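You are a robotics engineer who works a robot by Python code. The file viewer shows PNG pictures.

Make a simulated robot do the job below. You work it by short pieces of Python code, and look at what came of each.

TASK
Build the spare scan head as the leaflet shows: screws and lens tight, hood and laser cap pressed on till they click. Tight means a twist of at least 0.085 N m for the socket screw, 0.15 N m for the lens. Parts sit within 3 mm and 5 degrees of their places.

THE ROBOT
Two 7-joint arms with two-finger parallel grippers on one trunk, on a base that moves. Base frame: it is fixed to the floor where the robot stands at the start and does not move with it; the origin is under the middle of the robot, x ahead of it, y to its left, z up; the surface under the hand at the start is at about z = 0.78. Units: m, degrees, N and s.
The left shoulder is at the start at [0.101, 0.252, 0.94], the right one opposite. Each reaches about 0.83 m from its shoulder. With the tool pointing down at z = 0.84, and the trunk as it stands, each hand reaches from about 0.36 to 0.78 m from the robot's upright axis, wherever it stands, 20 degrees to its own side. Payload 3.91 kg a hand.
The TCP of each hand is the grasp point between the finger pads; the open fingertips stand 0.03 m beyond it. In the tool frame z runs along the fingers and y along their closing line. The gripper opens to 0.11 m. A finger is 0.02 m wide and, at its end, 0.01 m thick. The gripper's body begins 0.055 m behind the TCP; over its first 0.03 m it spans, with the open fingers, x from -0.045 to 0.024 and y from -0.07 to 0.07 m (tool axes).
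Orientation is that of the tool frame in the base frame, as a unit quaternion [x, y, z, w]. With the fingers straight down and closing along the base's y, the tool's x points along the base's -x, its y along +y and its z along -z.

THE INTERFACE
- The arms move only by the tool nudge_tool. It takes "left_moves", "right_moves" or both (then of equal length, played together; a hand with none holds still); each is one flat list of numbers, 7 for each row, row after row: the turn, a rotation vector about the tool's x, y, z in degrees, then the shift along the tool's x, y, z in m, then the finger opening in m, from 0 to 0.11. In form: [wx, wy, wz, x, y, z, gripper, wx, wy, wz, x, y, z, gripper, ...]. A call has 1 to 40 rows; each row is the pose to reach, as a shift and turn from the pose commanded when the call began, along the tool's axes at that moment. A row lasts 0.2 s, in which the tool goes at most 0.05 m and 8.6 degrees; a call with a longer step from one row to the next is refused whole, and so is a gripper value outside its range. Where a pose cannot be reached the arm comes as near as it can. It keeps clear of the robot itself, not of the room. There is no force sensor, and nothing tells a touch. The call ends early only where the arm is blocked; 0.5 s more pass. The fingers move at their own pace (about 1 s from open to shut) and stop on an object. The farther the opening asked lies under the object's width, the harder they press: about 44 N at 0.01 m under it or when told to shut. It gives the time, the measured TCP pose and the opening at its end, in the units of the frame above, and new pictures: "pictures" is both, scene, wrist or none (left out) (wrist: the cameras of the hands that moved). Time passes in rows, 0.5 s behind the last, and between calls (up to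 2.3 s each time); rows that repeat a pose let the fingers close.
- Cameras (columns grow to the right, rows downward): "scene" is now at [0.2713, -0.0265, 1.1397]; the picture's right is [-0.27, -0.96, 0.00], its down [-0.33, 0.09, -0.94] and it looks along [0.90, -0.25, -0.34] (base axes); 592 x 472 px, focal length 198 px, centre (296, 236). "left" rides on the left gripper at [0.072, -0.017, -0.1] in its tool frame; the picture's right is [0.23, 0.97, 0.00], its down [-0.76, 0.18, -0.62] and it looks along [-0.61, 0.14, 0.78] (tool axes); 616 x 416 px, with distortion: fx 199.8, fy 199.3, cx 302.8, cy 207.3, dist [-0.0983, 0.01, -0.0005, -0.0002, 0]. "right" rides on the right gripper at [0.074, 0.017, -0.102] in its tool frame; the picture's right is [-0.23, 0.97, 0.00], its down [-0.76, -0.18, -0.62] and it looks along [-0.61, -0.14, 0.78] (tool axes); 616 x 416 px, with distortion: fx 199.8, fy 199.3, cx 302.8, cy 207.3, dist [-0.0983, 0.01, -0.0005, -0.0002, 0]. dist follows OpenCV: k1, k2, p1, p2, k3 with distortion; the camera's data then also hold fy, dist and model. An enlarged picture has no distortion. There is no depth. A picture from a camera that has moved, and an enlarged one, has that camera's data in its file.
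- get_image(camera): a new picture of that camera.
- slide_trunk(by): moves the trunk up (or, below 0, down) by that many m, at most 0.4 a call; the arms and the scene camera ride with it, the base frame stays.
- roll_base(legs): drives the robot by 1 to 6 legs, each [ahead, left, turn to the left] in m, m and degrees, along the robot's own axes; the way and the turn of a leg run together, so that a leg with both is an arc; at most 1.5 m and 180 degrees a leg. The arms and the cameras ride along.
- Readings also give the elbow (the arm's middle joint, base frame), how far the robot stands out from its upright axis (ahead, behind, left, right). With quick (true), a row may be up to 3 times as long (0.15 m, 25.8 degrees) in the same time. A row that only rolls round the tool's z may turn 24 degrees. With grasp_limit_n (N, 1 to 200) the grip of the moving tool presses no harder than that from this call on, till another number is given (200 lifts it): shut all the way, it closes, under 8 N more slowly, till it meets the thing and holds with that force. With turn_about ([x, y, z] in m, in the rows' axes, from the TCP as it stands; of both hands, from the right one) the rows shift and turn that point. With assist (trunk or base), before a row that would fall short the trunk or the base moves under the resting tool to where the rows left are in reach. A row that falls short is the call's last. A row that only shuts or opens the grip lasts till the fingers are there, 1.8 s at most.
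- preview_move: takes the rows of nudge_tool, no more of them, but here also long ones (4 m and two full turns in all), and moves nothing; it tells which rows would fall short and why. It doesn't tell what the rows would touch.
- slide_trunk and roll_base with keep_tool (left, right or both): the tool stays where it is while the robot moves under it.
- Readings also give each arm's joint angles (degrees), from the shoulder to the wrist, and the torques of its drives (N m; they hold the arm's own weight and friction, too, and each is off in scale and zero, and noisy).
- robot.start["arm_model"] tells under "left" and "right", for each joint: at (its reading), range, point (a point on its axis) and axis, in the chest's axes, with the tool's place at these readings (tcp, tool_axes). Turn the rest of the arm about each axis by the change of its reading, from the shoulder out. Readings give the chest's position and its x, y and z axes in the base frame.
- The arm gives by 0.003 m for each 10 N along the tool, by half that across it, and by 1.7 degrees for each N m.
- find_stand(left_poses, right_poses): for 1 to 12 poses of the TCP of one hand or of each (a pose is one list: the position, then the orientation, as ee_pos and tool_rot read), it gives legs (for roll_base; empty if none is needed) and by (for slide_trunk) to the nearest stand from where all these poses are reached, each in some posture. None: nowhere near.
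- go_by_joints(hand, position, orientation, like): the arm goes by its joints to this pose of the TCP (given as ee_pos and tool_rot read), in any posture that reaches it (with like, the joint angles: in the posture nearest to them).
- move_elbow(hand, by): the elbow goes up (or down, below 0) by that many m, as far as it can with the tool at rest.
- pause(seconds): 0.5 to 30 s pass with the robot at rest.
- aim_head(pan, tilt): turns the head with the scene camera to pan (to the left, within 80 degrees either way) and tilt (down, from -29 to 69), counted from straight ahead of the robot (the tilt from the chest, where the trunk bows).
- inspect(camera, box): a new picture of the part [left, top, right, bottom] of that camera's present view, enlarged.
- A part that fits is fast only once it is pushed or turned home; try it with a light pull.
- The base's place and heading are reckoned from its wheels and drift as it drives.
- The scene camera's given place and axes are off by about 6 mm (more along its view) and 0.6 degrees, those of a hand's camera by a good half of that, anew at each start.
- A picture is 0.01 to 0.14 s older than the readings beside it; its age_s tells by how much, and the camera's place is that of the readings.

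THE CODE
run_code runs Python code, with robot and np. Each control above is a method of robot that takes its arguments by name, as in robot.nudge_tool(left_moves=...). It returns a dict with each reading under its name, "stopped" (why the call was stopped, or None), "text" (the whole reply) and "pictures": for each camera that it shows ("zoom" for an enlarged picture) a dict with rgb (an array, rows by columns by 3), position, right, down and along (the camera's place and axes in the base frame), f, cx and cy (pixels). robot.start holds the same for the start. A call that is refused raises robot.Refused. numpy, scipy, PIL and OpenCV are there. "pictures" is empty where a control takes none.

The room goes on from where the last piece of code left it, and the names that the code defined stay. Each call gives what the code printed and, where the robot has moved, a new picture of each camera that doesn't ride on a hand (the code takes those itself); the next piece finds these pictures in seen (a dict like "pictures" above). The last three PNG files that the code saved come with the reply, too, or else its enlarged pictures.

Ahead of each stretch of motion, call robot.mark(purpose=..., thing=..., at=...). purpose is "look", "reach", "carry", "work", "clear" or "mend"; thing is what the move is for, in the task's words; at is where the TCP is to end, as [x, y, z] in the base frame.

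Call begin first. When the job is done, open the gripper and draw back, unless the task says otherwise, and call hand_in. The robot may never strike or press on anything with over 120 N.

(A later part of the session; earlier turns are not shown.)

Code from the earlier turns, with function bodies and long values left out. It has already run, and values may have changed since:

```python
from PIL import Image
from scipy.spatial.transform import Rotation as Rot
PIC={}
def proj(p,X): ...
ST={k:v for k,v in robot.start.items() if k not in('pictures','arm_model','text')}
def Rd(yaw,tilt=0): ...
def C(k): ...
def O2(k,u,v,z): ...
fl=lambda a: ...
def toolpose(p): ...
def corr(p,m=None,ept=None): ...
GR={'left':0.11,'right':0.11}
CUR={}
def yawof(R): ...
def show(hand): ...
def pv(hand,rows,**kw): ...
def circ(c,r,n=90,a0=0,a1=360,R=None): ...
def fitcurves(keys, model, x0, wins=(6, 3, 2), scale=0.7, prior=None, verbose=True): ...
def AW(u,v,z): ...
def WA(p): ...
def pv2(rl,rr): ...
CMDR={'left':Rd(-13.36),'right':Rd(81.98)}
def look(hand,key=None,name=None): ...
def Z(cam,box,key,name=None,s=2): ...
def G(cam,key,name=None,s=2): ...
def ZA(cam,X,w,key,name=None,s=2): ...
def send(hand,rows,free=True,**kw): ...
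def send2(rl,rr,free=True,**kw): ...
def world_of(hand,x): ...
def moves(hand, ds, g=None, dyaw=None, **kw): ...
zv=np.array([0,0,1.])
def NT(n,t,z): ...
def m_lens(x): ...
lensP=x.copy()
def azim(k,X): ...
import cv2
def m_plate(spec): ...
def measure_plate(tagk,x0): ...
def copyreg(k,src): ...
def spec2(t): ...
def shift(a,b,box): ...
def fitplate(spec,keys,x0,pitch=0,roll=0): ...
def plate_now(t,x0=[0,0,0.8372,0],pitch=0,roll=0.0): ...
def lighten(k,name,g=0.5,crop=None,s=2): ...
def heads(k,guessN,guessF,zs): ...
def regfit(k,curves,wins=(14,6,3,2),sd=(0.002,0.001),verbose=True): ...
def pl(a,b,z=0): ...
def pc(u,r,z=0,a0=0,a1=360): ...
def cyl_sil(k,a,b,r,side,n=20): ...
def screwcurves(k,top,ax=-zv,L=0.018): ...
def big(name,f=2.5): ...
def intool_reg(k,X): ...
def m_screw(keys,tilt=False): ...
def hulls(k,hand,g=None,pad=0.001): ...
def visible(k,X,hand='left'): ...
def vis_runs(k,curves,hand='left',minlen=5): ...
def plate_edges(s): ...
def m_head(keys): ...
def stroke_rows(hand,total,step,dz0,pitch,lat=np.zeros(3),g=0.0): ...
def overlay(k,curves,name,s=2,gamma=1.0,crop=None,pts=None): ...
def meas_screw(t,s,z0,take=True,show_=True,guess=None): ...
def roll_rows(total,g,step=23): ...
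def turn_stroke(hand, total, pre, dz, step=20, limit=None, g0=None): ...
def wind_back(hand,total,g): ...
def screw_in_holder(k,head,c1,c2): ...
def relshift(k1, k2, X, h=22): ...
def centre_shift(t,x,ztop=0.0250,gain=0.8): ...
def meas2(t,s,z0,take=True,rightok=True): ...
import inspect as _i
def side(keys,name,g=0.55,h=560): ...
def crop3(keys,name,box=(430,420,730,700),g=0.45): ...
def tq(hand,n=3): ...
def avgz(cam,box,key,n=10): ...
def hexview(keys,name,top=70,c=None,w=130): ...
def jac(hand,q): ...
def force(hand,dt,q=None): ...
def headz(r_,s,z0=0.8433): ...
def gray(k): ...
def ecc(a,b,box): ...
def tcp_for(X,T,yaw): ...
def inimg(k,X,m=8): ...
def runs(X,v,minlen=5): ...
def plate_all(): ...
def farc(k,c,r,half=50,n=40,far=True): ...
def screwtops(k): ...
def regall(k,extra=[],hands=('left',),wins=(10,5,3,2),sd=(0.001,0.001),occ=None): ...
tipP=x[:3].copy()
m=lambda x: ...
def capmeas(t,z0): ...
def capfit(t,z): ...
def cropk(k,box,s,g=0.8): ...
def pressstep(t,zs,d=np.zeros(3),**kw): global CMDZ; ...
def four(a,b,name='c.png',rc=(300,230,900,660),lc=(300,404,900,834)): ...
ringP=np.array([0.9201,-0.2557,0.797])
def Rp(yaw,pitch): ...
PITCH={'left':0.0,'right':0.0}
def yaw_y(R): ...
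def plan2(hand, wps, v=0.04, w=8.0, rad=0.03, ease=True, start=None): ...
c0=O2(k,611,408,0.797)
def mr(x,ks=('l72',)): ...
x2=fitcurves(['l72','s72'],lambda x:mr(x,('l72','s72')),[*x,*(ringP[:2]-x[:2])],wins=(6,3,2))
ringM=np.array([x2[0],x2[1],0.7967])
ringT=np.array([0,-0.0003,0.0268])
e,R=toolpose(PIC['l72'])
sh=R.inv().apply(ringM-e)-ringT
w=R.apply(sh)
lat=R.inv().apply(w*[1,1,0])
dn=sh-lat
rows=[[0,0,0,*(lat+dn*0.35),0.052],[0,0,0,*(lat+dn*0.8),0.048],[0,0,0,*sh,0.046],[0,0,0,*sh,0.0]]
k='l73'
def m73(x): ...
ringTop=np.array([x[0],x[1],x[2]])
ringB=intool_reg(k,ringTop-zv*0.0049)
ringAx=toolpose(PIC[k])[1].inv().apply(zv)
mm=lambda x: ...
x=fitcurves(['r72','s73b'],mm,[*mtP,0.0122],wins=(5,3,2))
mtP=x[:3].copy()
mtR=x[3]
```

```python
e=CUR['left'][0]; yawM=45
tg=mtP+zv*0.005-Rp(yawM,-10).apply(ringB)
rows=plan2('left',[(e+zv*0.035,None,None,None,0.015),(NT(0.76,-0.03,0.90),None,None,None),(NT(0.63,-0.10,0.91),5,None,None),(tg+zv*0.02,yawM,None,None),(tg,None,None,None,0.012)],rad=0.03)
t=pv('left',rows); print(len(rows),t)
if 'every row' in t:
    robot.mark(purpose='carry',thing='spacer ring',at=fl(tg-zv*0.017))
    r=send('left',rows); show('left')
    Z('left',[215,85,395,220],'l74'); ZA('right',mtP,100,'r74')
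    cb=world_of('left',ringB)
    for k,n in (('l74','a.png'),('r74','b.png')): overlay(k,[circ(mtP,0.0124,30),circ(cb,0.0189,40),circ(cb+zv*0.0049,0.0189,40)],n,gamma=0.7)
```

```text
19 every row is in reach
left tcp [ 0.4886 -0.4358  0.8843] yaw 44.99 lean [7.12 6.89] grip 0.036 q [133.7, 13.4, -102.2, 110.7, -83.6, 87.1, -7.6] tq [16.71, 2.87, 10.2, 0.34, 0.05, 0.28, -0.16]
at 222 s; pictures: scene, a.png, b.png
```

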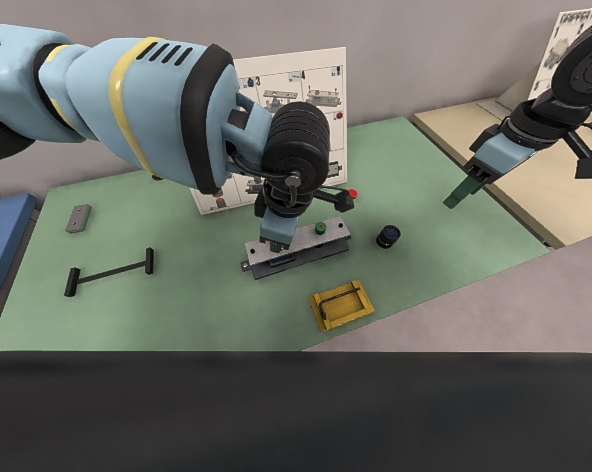

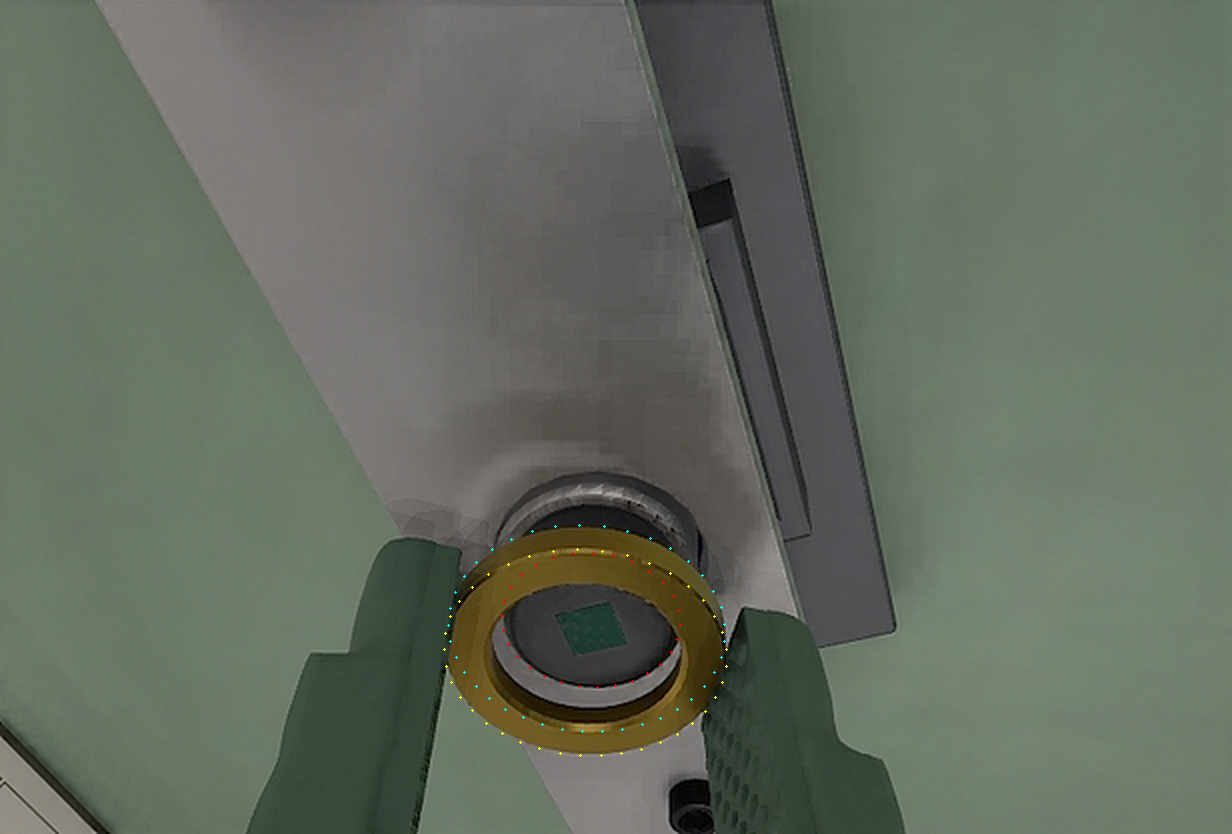

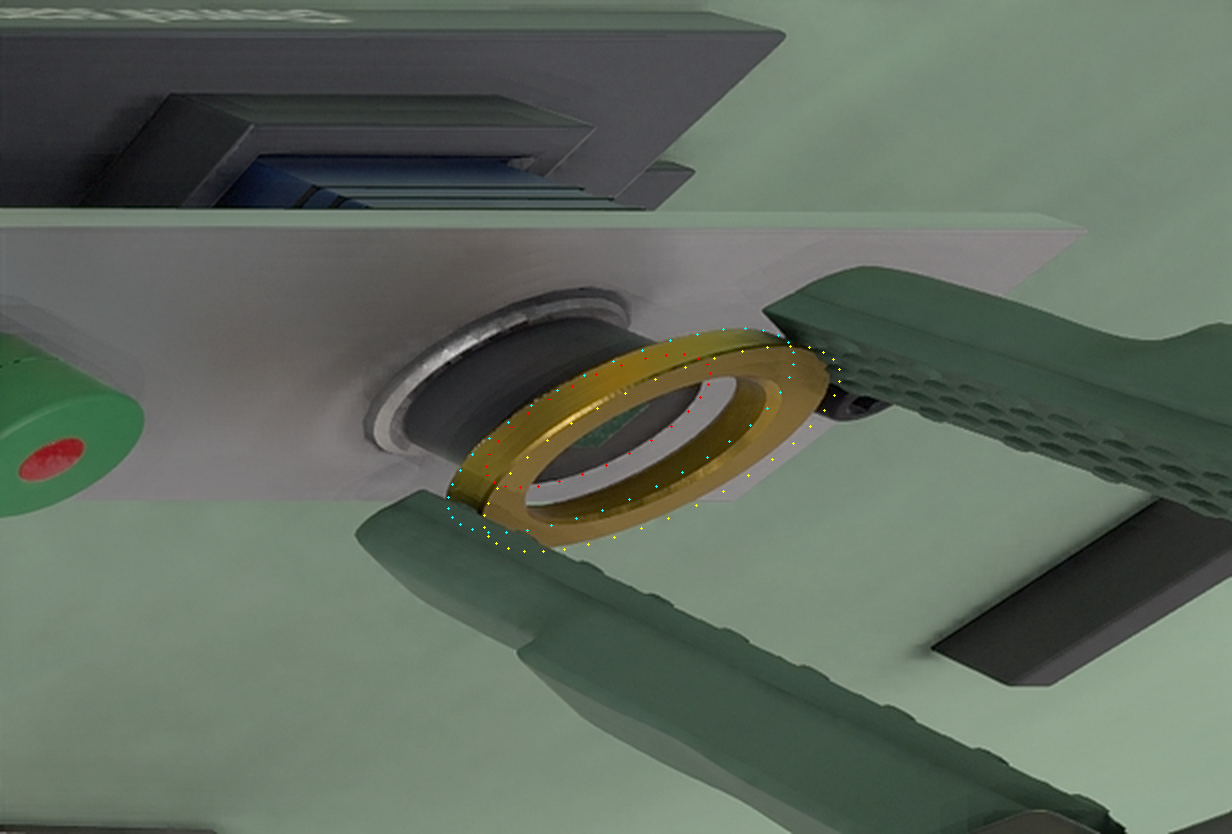

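```python
def dist_occ(k,c,r):
    H=cv2.convexHull(np.vstack([proj(C(k),circ(c+zv*z,r,40)) for z in(-0.001,0.006)]).astype(np.float32))
    return lambda X:np.array([cv2.pointPolygonTest(H,(float(u),float(v)),False)<0 for u,v in proj(C(k),X)])
print(PIC['r74']['position'],PIC['r72']['position'])
cs=regall('r74',wins=(5,3,2),sd=(0.001,0.001),occ=dist_occ('r74',cb,0.021),extra=[cyl_sil('r74',np.r_[mtP[:2],0.840],np.r_[mtP[:2],0.846],mtR,s) for s in(-1,1)])
regfit('r74',cs+[farc('r74',mtP-zv*0.0006,mtR-0.0004,40,30)],wins=(4,2),sd=(0.001,0.001))
cl=regall('l74',wins=(10,5,3),sd=(0.002,0.001),occ=dist_occ('l74',cb,0.021))
regfit('l74',cl+[farc('l74',mtP-zv*0.0006,mtR-0.0004,45,60)],wins=(6,3,2),sd=(0.002,0.001))
def ringm(x,ks):
    R=Rot.from_rotvec([x[3],x[4],0]); out=[]
    for k in ks:
        a=azim(k,x[:3])
        out+=[(k,circ(x[:3]+R.apply(zv)*0.0002,0.0188,50,a-50,a+50,R=R),0),(k,circ(x[:3]+R.apply(zv)*0.0047,0.0188,50,a+180-45,a+180+45,R=R),0)]
    return out
cb=toolpose(PIC['l74'])[0]+toolpose(PIC['l74'])[1].apply(ringB)
x=fitcurves(['l74','r74'],lambda x:ringm(x,('l74','r74')),[*cb,0,0],wins=(6,3,2))
print('by pose',(cb-mtP)*1000,'fit',(x[:3]-mtP)*1000,'tilt',np.degrees(x[3:]))
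for k,n,c_,cr in (('l74','a.png',cl,(380,430,820,834)),('r74','b.png',cs,(330,200,1130,600))): overlay(k,[c[::2] for q,c,_ in ringm(x,(k,))]+[circ(mtP-zv*0.0006,mtR-0.0004,40)]+c_,n,gamma=0.7,crop=cr)
```

```text
[ 0.2839 -0.7586  1.0402] [ 0.283  -0.7591  1.0401]
regfit r74 [-0.47 -0.42 -0.13] [-0.002  0.002 -0.002] med 0.25
regfit r74 [-0.16 -0.28  0.07] [ 0.002 -0.002 -0.003] med 0.15
regfit l74 [ 0.51 -0.12 -1.29] [-0.001  0.001  0.002] med 0.14
regfit l74 [ 0.08  0.26 -0.11] [-0.001 -0.001  0.005] med 0.15
fit [ 0.4931 -0.4324  0.853   0.0005 -0.0005] n 200 median |r| 0.31 inliers 0.96
by pose [ 0.9137 -0.163   1.4461] fit [ 0.6455 -0.2017  1.6826] tilt [ 0.031  -0.0289]
at 222 s; pictures: a.png, b.png
```

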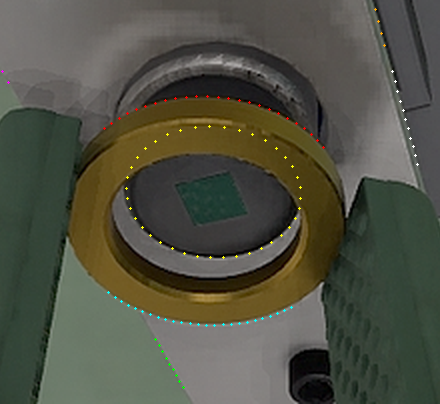

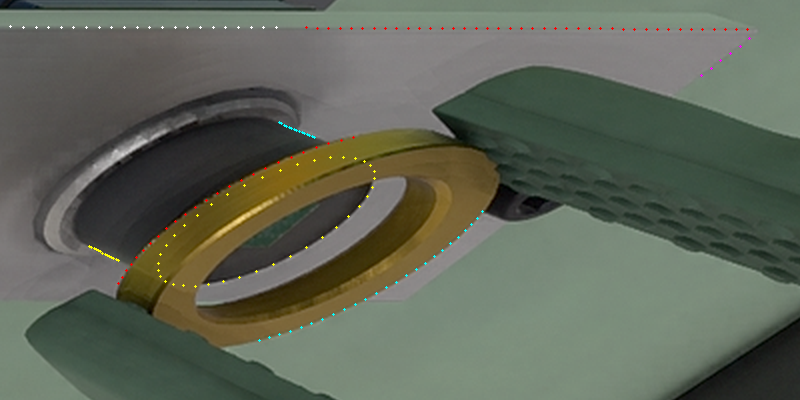

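```python
t1=np.array(ST['left_joint torques']); e1=CUR['left'][0].copy()
d=np.array([-0.0006,0.0002,0])
r=send('left',moves('left',[d,d-zv*0.002,d-zv*0.005,d-zv*0.008]),free=False); show('left')
print('moved',(CUR['left'][0]-e1)*1000,'F',force('left',np.array(ST['left_joint torques'])-t1))
def ringmeas(t):
    l,r_='l'+t,'r'+t; Z('left',[215,85,395,220],l); ZA('right',mtP,100,r_); cb=world_of('left',ringB)
    copyreg(r_,'r74'); cs=regall(r_,wins=(4,2),sd=(0.001,0.001),occ=dist_occ(r_,cb,0.021))
    cl=regall(l,wins=(10,5,3),sd=(0.002,0.001),occ=dist_occ(l,cb,0.021)); regfit(l,cl+[farc(l,mtP-zv*0.0006,mtR-0.0004,45,60)],wins=(6,3,2),sd=(0.002,0.001))
    cb=toolpose(PIC[l])[0]+toolpose(PIC[l])[1].apply(ringB)
    x=fitcurves([l,r_],lambda x:ringm(x,(l,r_)),[*cb,0,0],wins=(6,3,2))
    print('by pose',(cb-mtP)*1000,'fit',(x[:3]-mtP)*1000,'tilt',np.degrees(x[3:]),'above plate',(x[2]-0.8372)*1000)
    for k,n,cr in ((l,'a.png',(380,430,820,834)),(r_,'b.png',(250,150,1050,600))): overlay(k,[c[::2] for q,c,_ in ringm(x,(k,))],n,gamma=0.7,crop=cr)
    return x
x=ringmeas('75')
```

```text
left tcp [ 0.4886 -0.4359  0.8767] yaw 44.93 lean [7.13 6.85] grip 0.036 q [132.9, 13.3, -102.8, 110.7, -84.6, 86.6, -7.4] tq [16.62, 1.87, 10.1, 0.25, 0.08, 0.28, -0.16]
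moved [-0.0484 -0.0954 -7.5228] F [-0.6666 -0.5416 -0.6017]
regfit r75 [-0.18 -0.08  0.18] [ 0.006 -0.005 -0.007] med 0.17
regfit l75 [ 0.56 -0.13 -1.9 ] [-0.004  0.002  0.007] med 0.15
regfit l75 [ 0.1   0.32 -0.06] [-0.001  0.001  0.007] med 0.2
fit [ 0.4928 -0.4326  0.8451  0.0034 -0.0054] n 200 median |r| 0.24 inliers 0.8
by pose [ 0.9312 -0.2281 -6.6387] fit [ 0.3696 -0.4558 -6.1798] tilt [ 0.1971 -0.3123] above plate 7.935040983060526
at 223 s; pictures: scene, a.png, b.png
```

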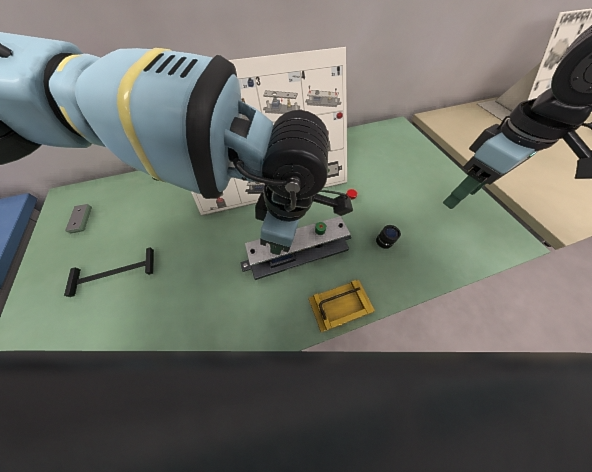

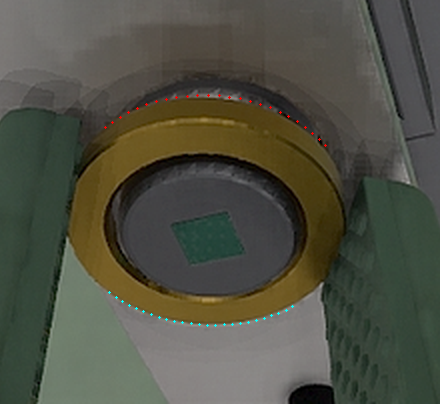

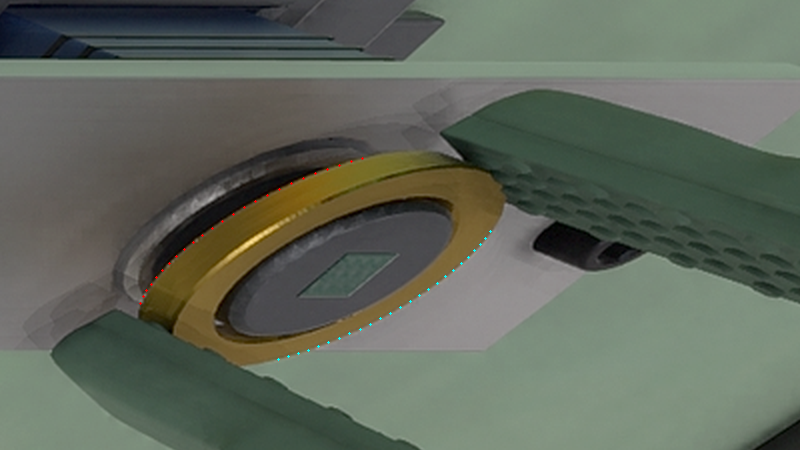

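```python
r=send('left',moves('left',[np.array([-0.0003,0.0003,0])-zv*z for z in (0.003,0.0055,0.0068)]),free=False); show('left')
print('moved',(CUR['left'][0]-e1)*1000,'F',force('left',np.array(ST['left_joint torques'])-t1))
x=ringmeas('76')
pL=G('left','_tmp'); eL,RL=toolpose(pL); cL=corr(pL)
def predict(hand,P,R,X):
    p=G(hand,'_tmp'); e,R0=toolpose(p); Xn=e+R0.apply(R.inv().apply(np.atleast_2d(X)-P)); return proj(corr(p),Xn)
for P in ([0.56,-0.20,0.88],[0.60,-0.21,0.87],[0.52,-0.19,0.87]):
    for yaw in (-30,-45,-60):
        print(P,yaw,predict('left',np.array(P),Rd(yaw),np.array([mtP-zv*0.014,mtP+zv*0.04])).round(0).tolist())
hoodP=np.array([0.4745,0.0837,0.8108])
```

```text
left tcp [ 0.4878 -0.435   0.8701] yaw 44.94 lean [7.12 6.97] grip 0.036 q [132.4, 13.2, -103.3, 110.9, -85.3, 86.2, -7.0] tq [16.2, 1.97, 10.07, 0.17, 0.25, 0.4, -0.25]
moved [ -0.851    0.7968 -14.1876] F [-0.8258 -0.025  -0.8859]
regfit r76 [-0.12 -0.13  0.1 ] [ 0.003 -0.006 -0.007] med 0.21
regfit l76 [ 0.3  -0.07 -1.43] [-0.004  0.002  0.008] med 0.1
regfit l76 [0.15 0.57 0.01] [0.001 0.002 0.001] med 0.14
fit [ 0.4924 -0.4313  0.8389 -0.0033 -0.0213] n 178 median |r| 0.29 inliers 0.82
by pose [ -0.0858   1.042  -12.7617] fit [ -0.0233   0.8779 -12.422 ] tilt [-0.1872 -1.2179] above plate 1.692859448432893
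[0.56, -0.2, 0.88] -30 [[62.0, 186.0], [7.0, 222.0]]
[0.56, -0.2, 0.88] -45 [[103.0, 231.0], [68.0, 269.0]]
[0.56, -0.2, 0.88] -60 [[144.0, 262.0], [120.0, 300.0]]
[0.6, -0.21, 0.87] -30 [[20.0, 153.0], [-113.0, 184.0]]
[0.6, -0.21, 0.87] -45 [[66.0, 210.0], [16.0, 250.0]]
[0.6, -0.21, 0.87] -60 [[110.0, 250.0], [78.0, 290.0]]
[0.52, -0.19, 0.87] -30 [[81.0, 223.0], [38.0, 263.0]]
[0.52, -0.19, 0.87] -45 [[124.0, 259.0], [95.0, 299.0]]
[0.52, -0.19, 0.87] -60 [[167.0, 284.0], [148.0, 323.0]]
at 223 s; pictures: scene, a.png, b.png
```

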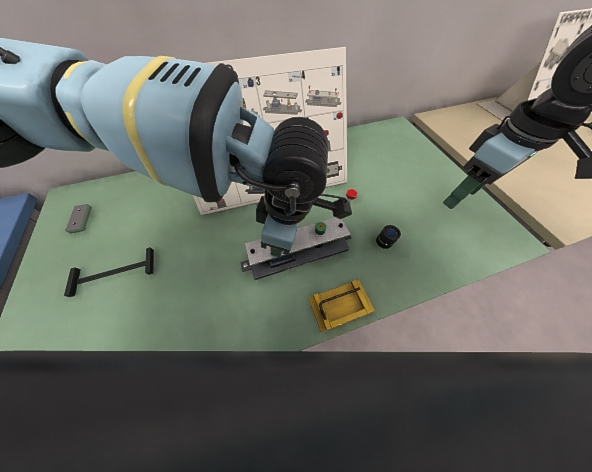

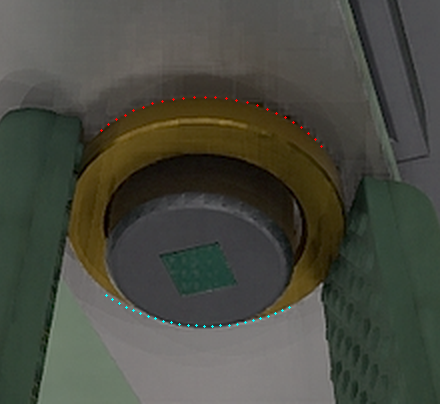

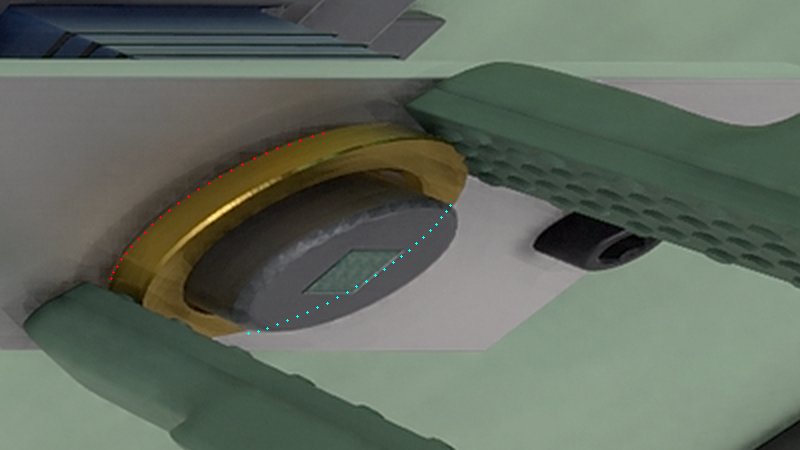

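```python
print(lensP); ZA('scene',lensP-zv*0.02,50,'s77'); overlay('s77',[circ(lensP,0.02,40),circ(np.r_[lensP[:2],0.78],0.02,40)],'a.png',gamma=0.55)
LP=np.array([0.555,-0.165,0.88]); print(predict('left',LP,Rd(-46),np.array([mtP-zv*0.014,mtP+zv*0.05])).round(0))
look('right'); show('right'); print(yawof(CMDR['right']),GR)
e=CUR['left'][0]
rowsL=plan2('left',[(e+zv*0.035,None,None,0.05,0.02),(np.array([0.535,-0.30,0.905]),-5,-3,None),(LP,-46,0,None)],rad=0.03)
rowsL=np.vstack([[0,0,0,0,0,0,0.046],rowsL]); rowsL[1:,6]=np.maximum(rowsL[1:,6],0.046)
yawL=95; hov=lensP+zv*0.042
rowsR=plan2('right',[(hov+[-0.005,-0.02,0.025],yawL-15,None,0.062),(hov,yawL,None,None,0.02)],rad=0.03)
print(len(rowsL),len(rowsR)); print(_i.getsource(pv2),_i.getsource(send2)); print(pv2(rowsL,rowsR))
```

```text
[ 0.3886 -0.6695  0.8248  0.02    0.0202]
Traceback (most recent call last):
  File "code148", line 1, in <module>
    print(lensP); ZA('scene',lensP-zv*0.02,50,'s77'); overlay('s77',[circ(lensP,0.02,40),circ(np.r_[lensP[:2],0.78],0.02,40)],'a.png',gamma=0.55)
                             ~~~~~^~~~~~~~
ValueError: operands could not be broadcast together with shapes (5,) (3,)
at 223 s; pictures: none, as the robot has not moved
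```

```python
lensC=np.array(lensP[:3]); ZA('scene',lensC-zv*0.02,50,'s77'); overlay('s77',[circ(lensC,0.02,40),circ(np.r_[lensC[:2],0.78],0.02,40)],'a.png',gamma=0.55)
LP=np.array([0.555,-0.165,0.88]); print(predict('left',LP,Rd(-46),np.array([mtP-zv*0.014,mtP+zv*0.05])).round(0))
look('right'); show('right'); print(yawof(CMDR['right']),GR)
e=CUR['left'][0]
rowsL=plan2('left',[(e+zv*0.035,None,None,0.05,0.02),(np.array([0.535,-0.30,0.905]),-5,-3,None),(LP,-46,0,None)],rad=0.03)
rowsL=np.vstack([[0,0,0,0,0,0,0.046],rowsL]); rowsL[1:,6]=np.maximum(rowsL[1:,6],0.046)
yawL=95; hov=lensC+zv*0.042
rowsR=plan2('right',[(hov+[-0.005,-0.02,0.025],yawL-15,None,0.062),(hov,yawL,None,None,0.02)],rad=0.03)
print(len(rowsL),len(rowsR)); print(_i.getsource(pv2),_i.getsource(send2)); print(pv2(rowsL,rowsR))
```

```text
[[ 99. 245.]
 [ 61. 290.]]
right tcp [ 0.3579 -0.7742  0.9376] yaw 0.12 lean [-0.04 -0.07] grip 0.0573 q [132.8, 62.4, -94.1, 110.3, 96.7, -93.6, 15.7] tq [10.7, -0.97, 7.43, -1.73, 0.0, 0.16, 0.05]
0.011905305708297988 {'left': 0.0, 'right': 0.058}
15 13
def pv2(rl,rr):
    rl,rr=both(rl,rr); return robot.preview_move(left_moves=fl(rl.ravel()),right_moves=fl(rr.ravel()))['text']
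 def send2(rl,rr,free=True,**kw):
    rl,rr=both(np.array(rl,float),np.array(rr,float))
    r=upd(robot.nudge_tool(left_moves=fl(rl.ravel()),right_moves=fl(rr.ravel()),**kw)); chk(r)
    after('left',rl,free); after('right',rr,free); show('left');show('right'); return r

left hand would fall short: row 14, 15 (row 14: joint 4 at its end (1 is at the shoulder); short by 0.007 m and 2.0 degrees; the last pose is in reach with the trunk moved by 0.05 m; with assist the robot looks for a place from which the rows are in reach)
at 223 s; pictures: scene, a.png
```

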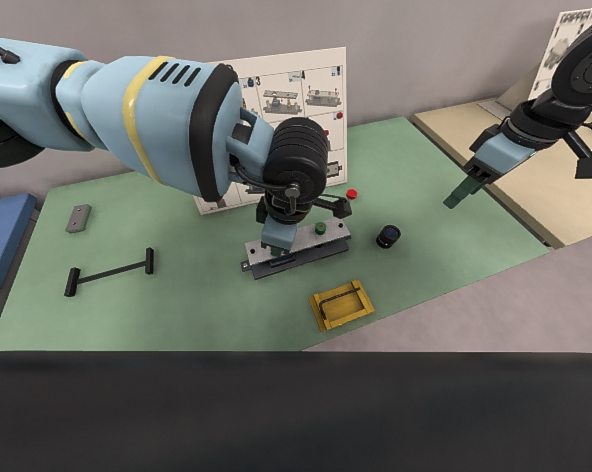

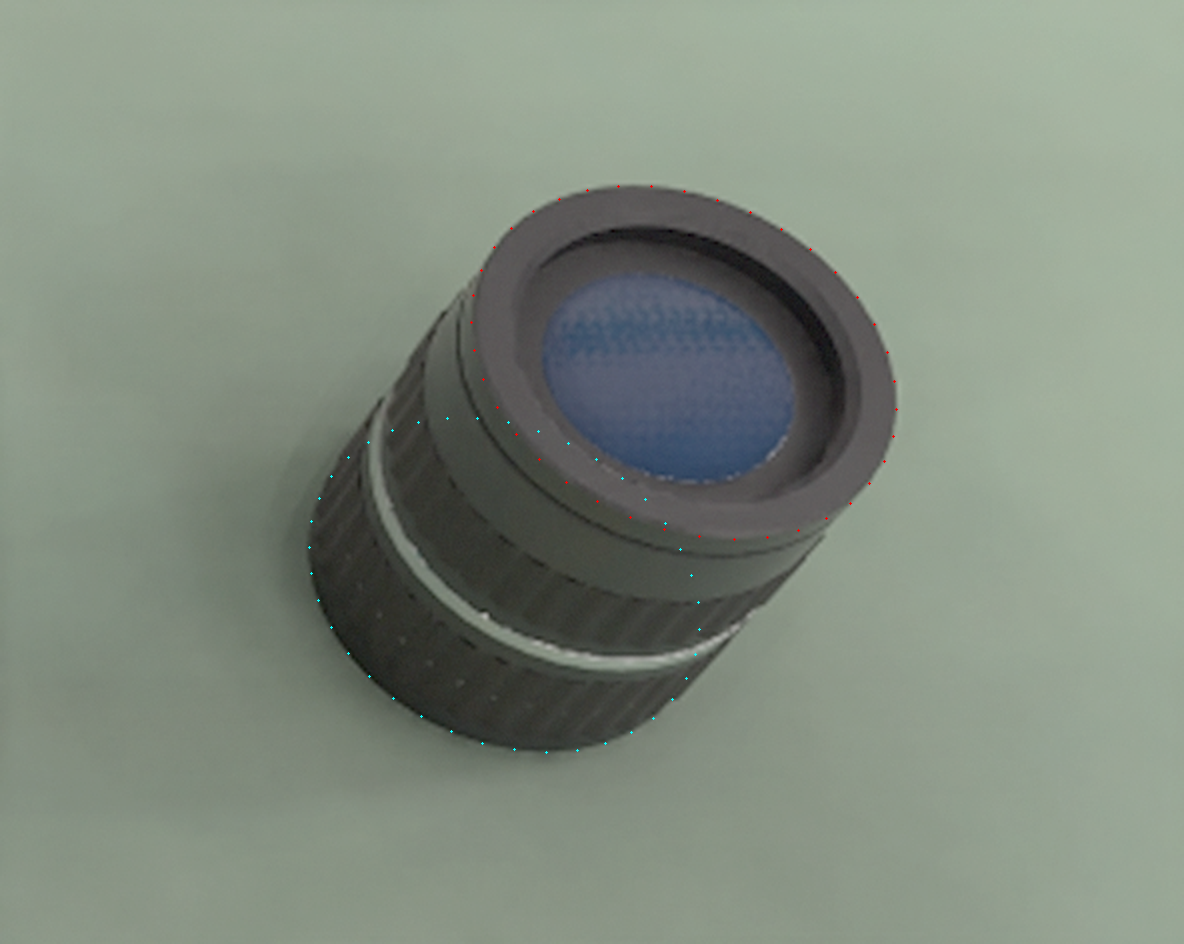

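```python
LP=np.array([0.600,-0.180,0.875]); print(predict('left',LP,Rd(-54),np.array([mtP-zv*0.014,mtP+zv*0.05])).round(0))
rowsL=plan2('left',[(e+zv*0.035,None,None,0.05,0.02),(np.array([0.55,-0.31,0.905]),-8,-3,None),(LP,-54,0,None)],rad=0.03)
rowsL=np.vstack([[0,0,0,0,0,0,0.046],rowsL]); rowsL[1:,6]=np.maximum(rowsL[1:,6],0.046)
rowsR=np.vstack([[[0,0,0,0,0,0,0.058]]*2,plan2('right',[(hov+[-0.005,-0.02,0.025],yawL-15,None,0.062),(hov,yawL,None,None,0.02)],rad=0.03)])
t=pv2(rowsL,rowsR); print(len(rowsL),len(rowsR),t)
if 'every row' in t:
    robot.mark(purpose='reach',thing='lens',at=fl(lensC+zv*0.008))
    r=send2(rowsL,rowsR); PITCH['left']=0
    Z('right',[215,105,415,240],'r78'); overlay('r78',[circ(lensC,0.02,40)],'a.png',gamma=0.6)
    ZA('left',mtP+zv*0.01,100,'l78'); overlay('l78',[circ(mtP,0.0124,40)],'b.png',gamma=0.7)
    ZA('scene',AW(0,0,0.84),125,'s78'); overlay('s78',[circ(mtP,0.0124,40)],'c.png',gamma=0.7)
```

```text
[[ 91. 244.]
 [ 49. 289.]]
16 15 every row is in reach
left tcp [ 0.601  -0.1807  0.8746] yaw -54.05 lean [0.16 0.08] grip 0.0503 q [130.1, 73.1, -101.6, 135.4, -90.8, 85.9, -139.9] tq [10.46, 0.08, 9.47, 1.68, 0.17, 0.29, -0.16]
right tcp [ 0.3895 -0.6683  0.8686] yaw 95.00 lean [ 0.01 -0.16] grip 0.0615 q [122.7, 50.9, -94.4, 118.9, 88.9, -86.7, -59.2] tq [11.21, 0.61, 7.08, -1.17, 0.03, 0.17, 0.09]
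at 228 s; pictures: scene, a.png, b.png, c.png
```

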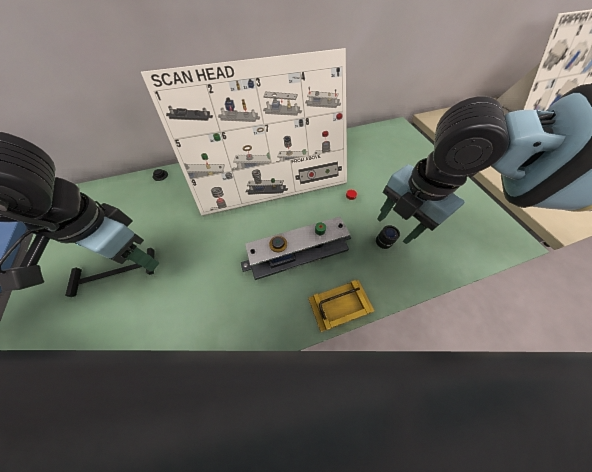

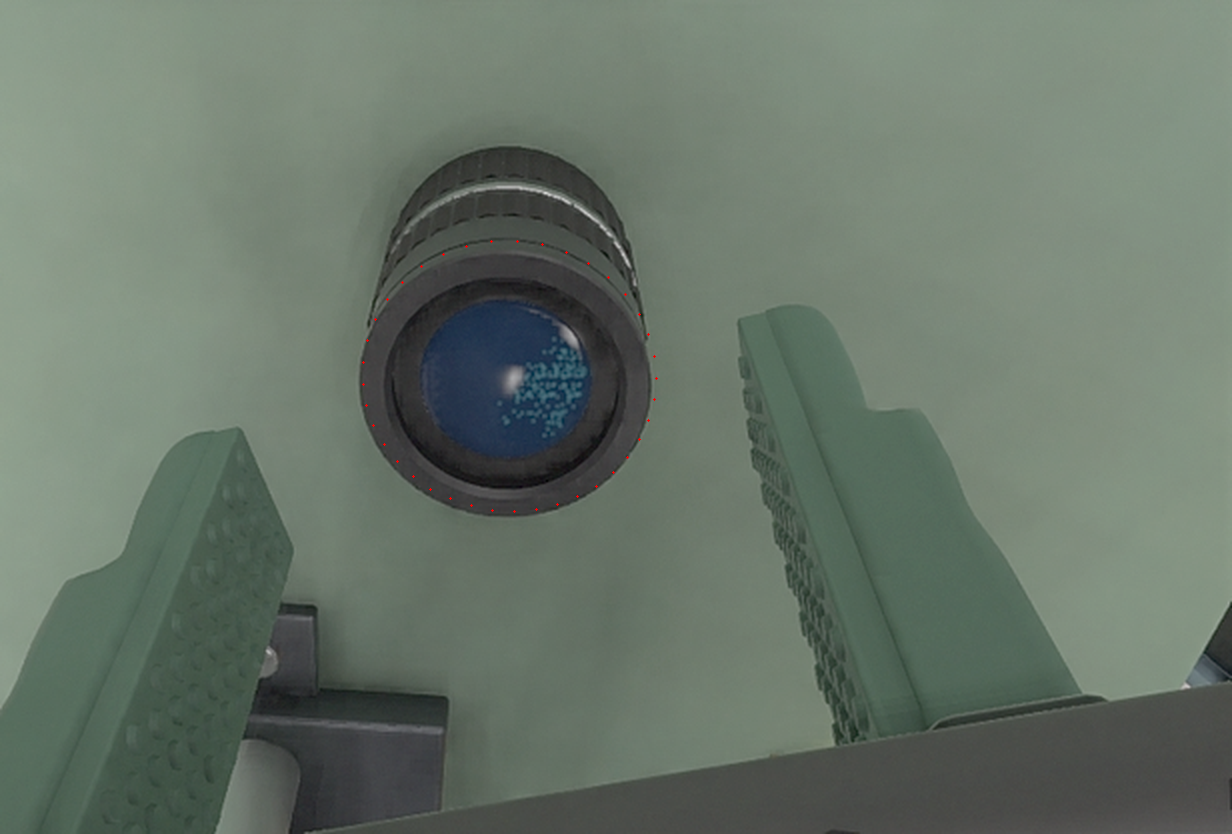

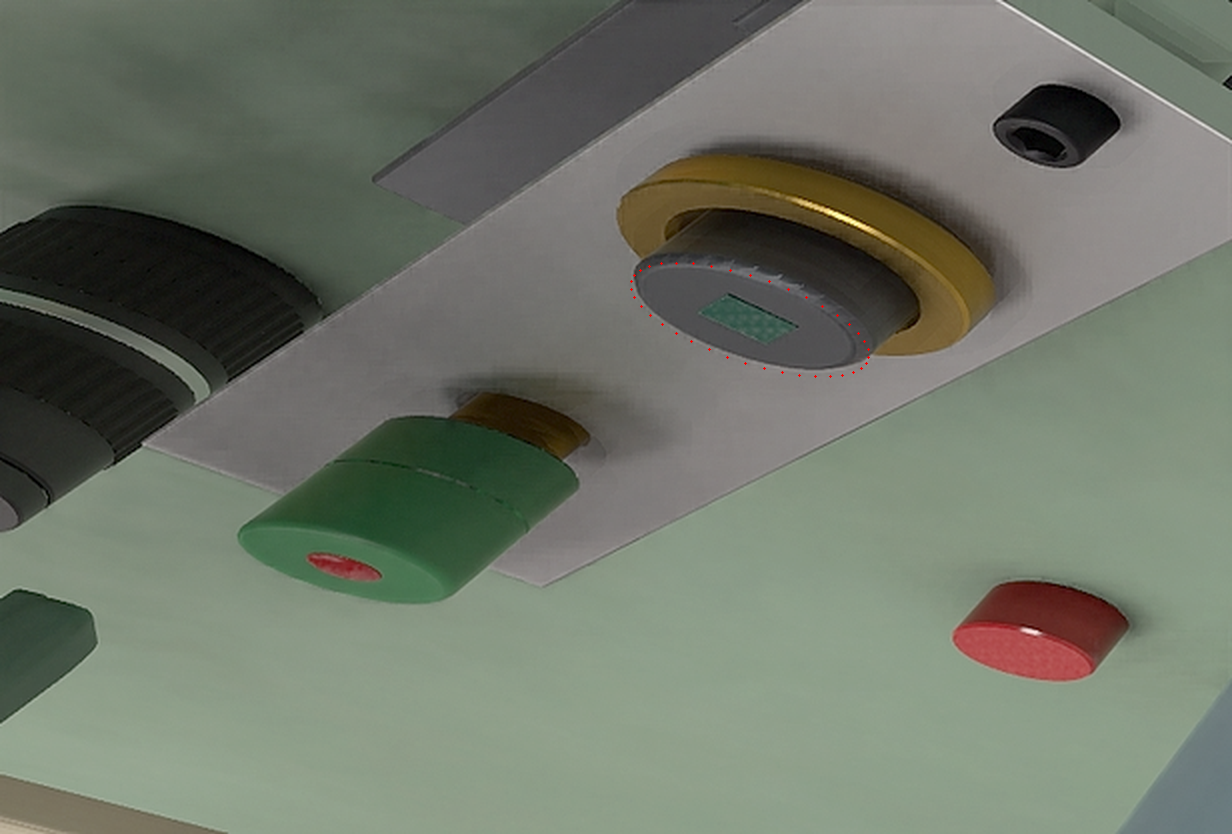

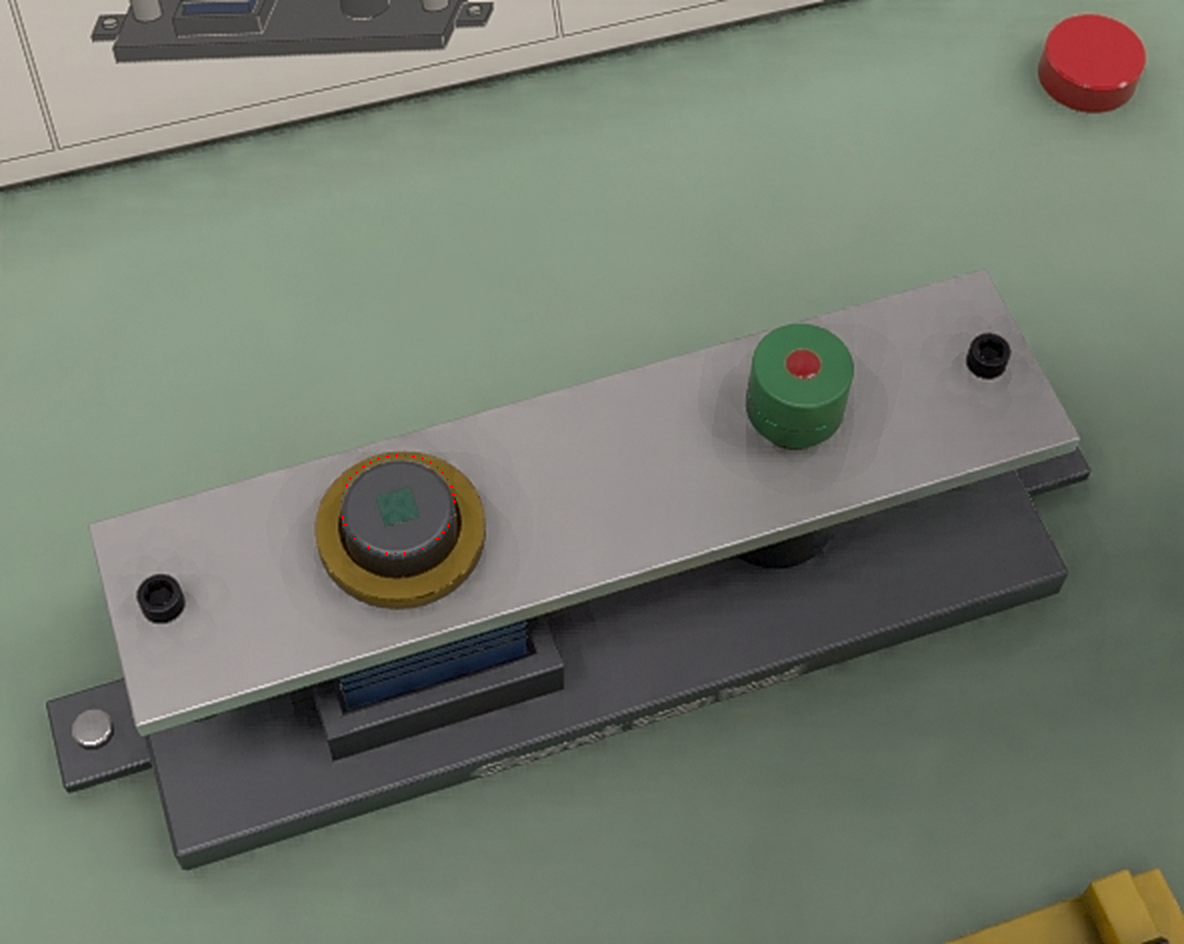

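```python
k='r78'
ml=lambda x:[(k,farc(k,np.array([x[0],x[1],x[2]-0.0002]),x[3],80,70),0),(k,farc(k,np.array([x[0],x[1],0.7802]),x[4],60,60,far=False),0)]
x=fitcurves([k],ml,[*lensC,0.02,0.0202],wins=(8,4,2)); overlay(k,[c[::2] for _,c,_ in ml(x)],'a.png',gamma=0.6,crop=(300,100,720,560))
lensTop=x[:3].copy(); lensH=x[2]-0.78; q=intool_reg(k,lensTop); print(q*1000,lensH)
cs=regall('l78',hands=(),wins=(8,4,2),sd=(0.002,0.001),occ=lambda X:dist_occ('l78',np.r_[tipP[:2],0.85],0.016)(X)&dist_occ('l78',np.r_[tipP[:2],0.856],0.014)(X)); regall('s78',hands=(),wins=(8,4,2))
mm=lambda x:[(q,farc(q,np.r_[x[0],x[1],x[2]-0.0006],0.0120,70,50),0) for q in('l78','s78')]+[('l78',cyl_sil('l78',np.r_[x[:2],0.8445],np.r_[x[:2],0.8495],0.01245,s),0) for s in(-1,1)]
xm=fitcurves(['l78','s78'],mm,mtP,wins=(5,3,2)); print('mount',WA(xm)*1000,(xm-mtP)*1000)
overlay('l78',cs+[c for q,c,_ in mm(xm) if q=='l78']+[circ(np.r_[mtP[:2],z],0.0189,40) for z in(0.8372,0.8421)],'b.png',gamma=0.7)
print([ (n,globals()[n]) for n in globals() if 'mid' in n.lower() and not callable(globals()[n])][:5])
```

```text
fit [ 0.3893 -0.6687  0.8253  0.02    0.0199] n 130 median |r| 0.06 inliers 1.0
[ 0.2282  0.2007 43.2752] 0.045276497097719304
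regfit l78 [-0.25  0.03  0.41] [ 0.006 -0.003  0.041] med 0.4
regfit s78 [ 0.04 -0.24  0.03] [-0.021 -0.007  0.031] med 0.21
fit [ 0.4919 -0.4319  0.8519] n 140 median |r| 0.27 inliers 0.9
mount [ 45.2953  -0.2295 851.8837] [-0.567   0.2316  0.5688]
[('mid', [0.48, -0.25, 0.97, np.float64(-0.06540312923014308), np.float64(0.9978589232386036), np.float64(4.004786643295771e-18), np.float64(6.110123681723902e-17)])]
at 228 s; pictures: a.png, b.png
```

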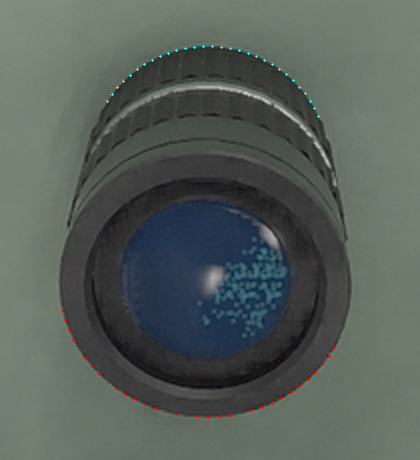

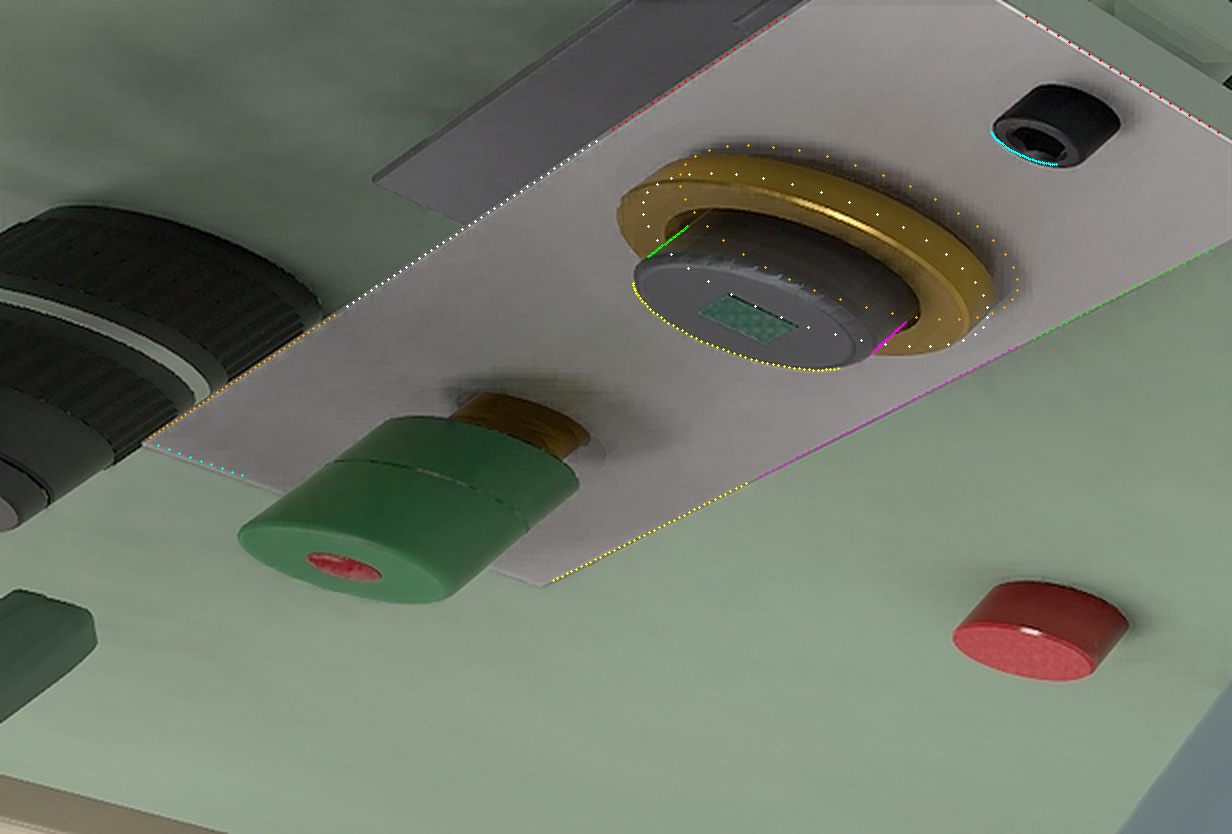

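```python
def ringm2(x):
    R=Rot.from_rotvec([x[3],x[4],0]); n=R.apply(zv); out=[]
    a=azim('l78',x[:3]); out+=[('l78',circ(x[:3]+n*0.0002,0.0188,50,a-70,a+70,R=R),0)]+[('l78',circ(x[:3]+n*0.0047,0.0188,15,a+s*95,a+s*125,R=R),0) for s in(-1,1)]
    a=azim('s78',x[:3]); out+=[('s78',circ(x[:3]+n*0.0002,0.0188,50,a-80,a+80,R=R),0),('s78',circ(x[:3]+n*0.0047,0.0188,50,a+100,a+260,R=R),0)]
    return out
xr=fitcurves(['l78','s78'],ringm2,[*xm[:2],0.839,0,0],wins=(8,4,2)); print((xr[:2]-xm[:2])*1000,'above plate',(xr[2]-0.8372)*1000,'tilt',np.degrees(xr[3:]))
overlay('l78',[c[::2] for q,c,_ in ringm2(xr) if q=='l78'],'a.png',gamma=0.7,crop=(580,100,1060,420))
im=Image.new('RGB',(1500,700))
for i,z in enumerate((0.8372,0.8387)):
    im.paste(overlay('r72',[circ(np.r_[mtP[:2],z],0.0148,60)],None,gamma=0.5,crop=(580,270,950,500)).resize((740,460),Image.LANCZOS),(750*i,0))
im.save('b.png')
overlay('s12',[circ(np.r_[mtP[:2],z],r,40) for z,r in((0.8387,0.0148),(0.8513,0.0124))],None,gamma=0.6,crop=(290,390,490,590)).resize((800,800),Image.LANCZOS).save('c.png')
```

```text
fit [ 0.4914 -0.4318  0.8396 -0.0066 -0.0005] n 180 median |r| 0.14 inliers 0.99
[-0.4156  0.1872] above plate 2.4445795188827724 tilt [-0.3755 -0.0312]
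at 228 s; pictures: a.png, b.png, c.png
```

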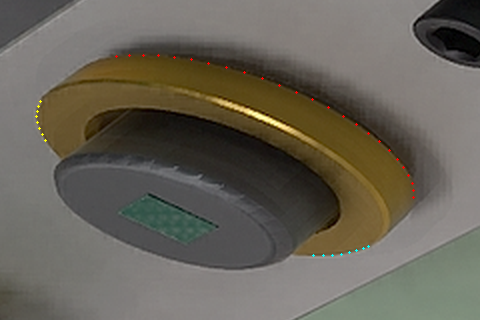

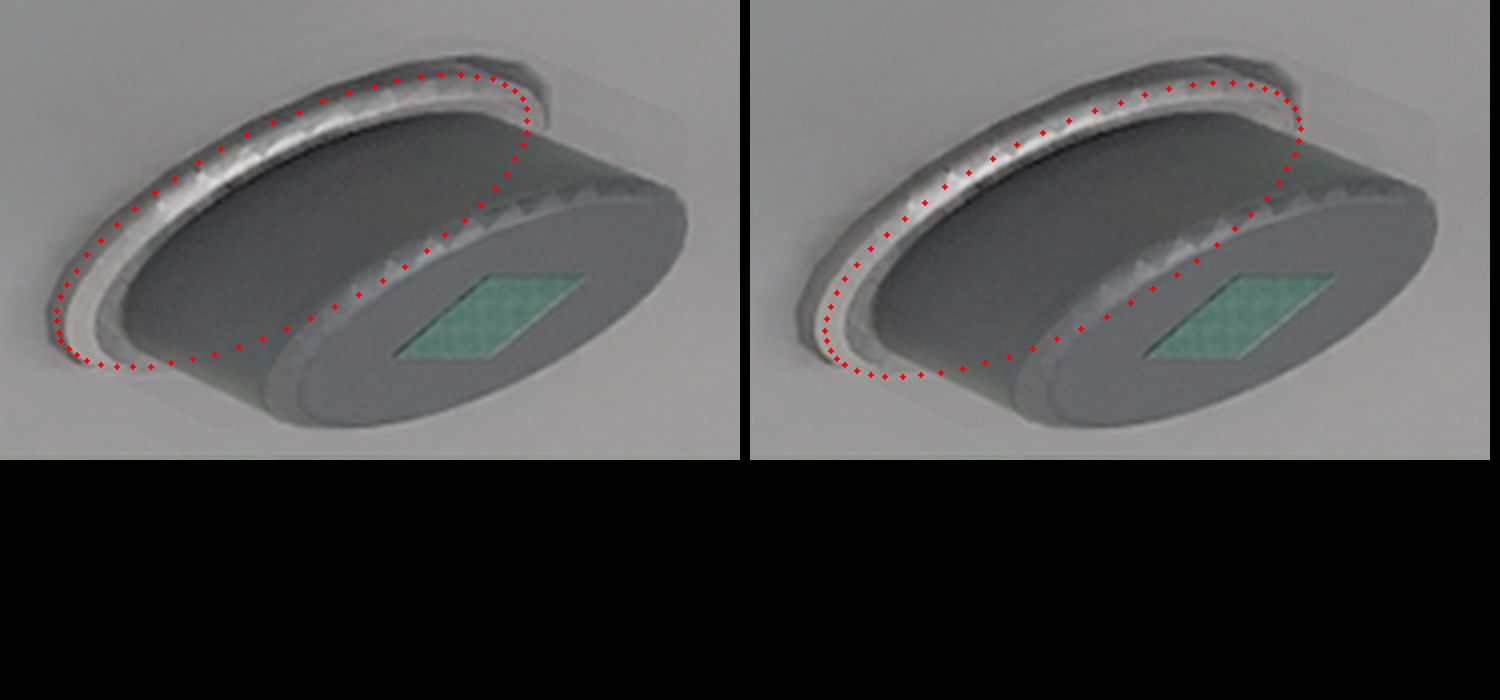

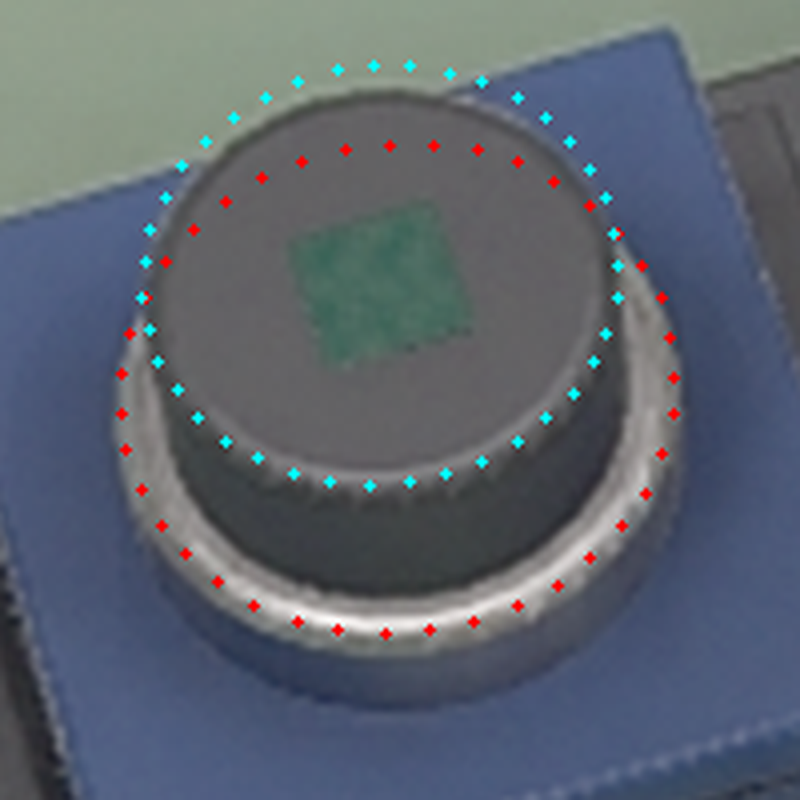

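```python
mtP=np.r_[xm[:2],0.8516]
sh=np.array([q[0],q[1],q[2]-0.008]) if False else None
q=intool_reg('r78',lensTop); sh=np.array([q[0],q[1],q[2]-0.008]); print(sh*1000)
rows=[[0,0,0,sh[0],sh[1],sh[2]*f,g] for f,g in((0.35,0.058),(0.8,0.054),(1,0.05))]+[[0,0,0,*sh,0.0]]
r=send('right',np.array(rows),free=False,grasp_limit_n=40); show('right')
Z('right',[215,105,415,240],'r79'); k='r79'
x=fitcurves([k],lambda x:[(k,farc(k,np.array([x[0],x[1],0.78+lensH-0.0002]),0.02,45,60),0),(k,farc(k,np.array([x[0],x[1],0.7802]),0.0199,45,60,far=False),0)],lensTop[:2],wins=(10,4,2))
lensB=intool_reg(k,np.r_[x,0.78]); print('bottom in tool',lensB*1000,'top',intool_reg(k,np.r_[x,0.78+lensH])*1000)
overlay(k,[circ(np.r_[x,0.78+lensH],0.02,40),circ(np.r_[x,0.78],0.02,40)],'a.png',gamma=0.6)
```

```text
[ 0.2282  0.2007 35.2752]
right tcp [ 0.3894 -0.6694  0.8335] yaw 95.05 lean [0.04 0.15] grip 0.0392 q [120.1, 50.8, -97.4, 118.1, 85.2, -82.8, -59.5] tq [11.14, 0.26, 7.04, -0.89, 0.02, 0.09, 0.04]
fit [ 0.3895 -0.6688] n 120 median |r| 0.06 inliers 1.0
bottom in tool [-0.5095 -0.1141 53.5429] top [-0.6263 -0.1549  8.2666]
at 230 s; pictures: scene, a.png
```

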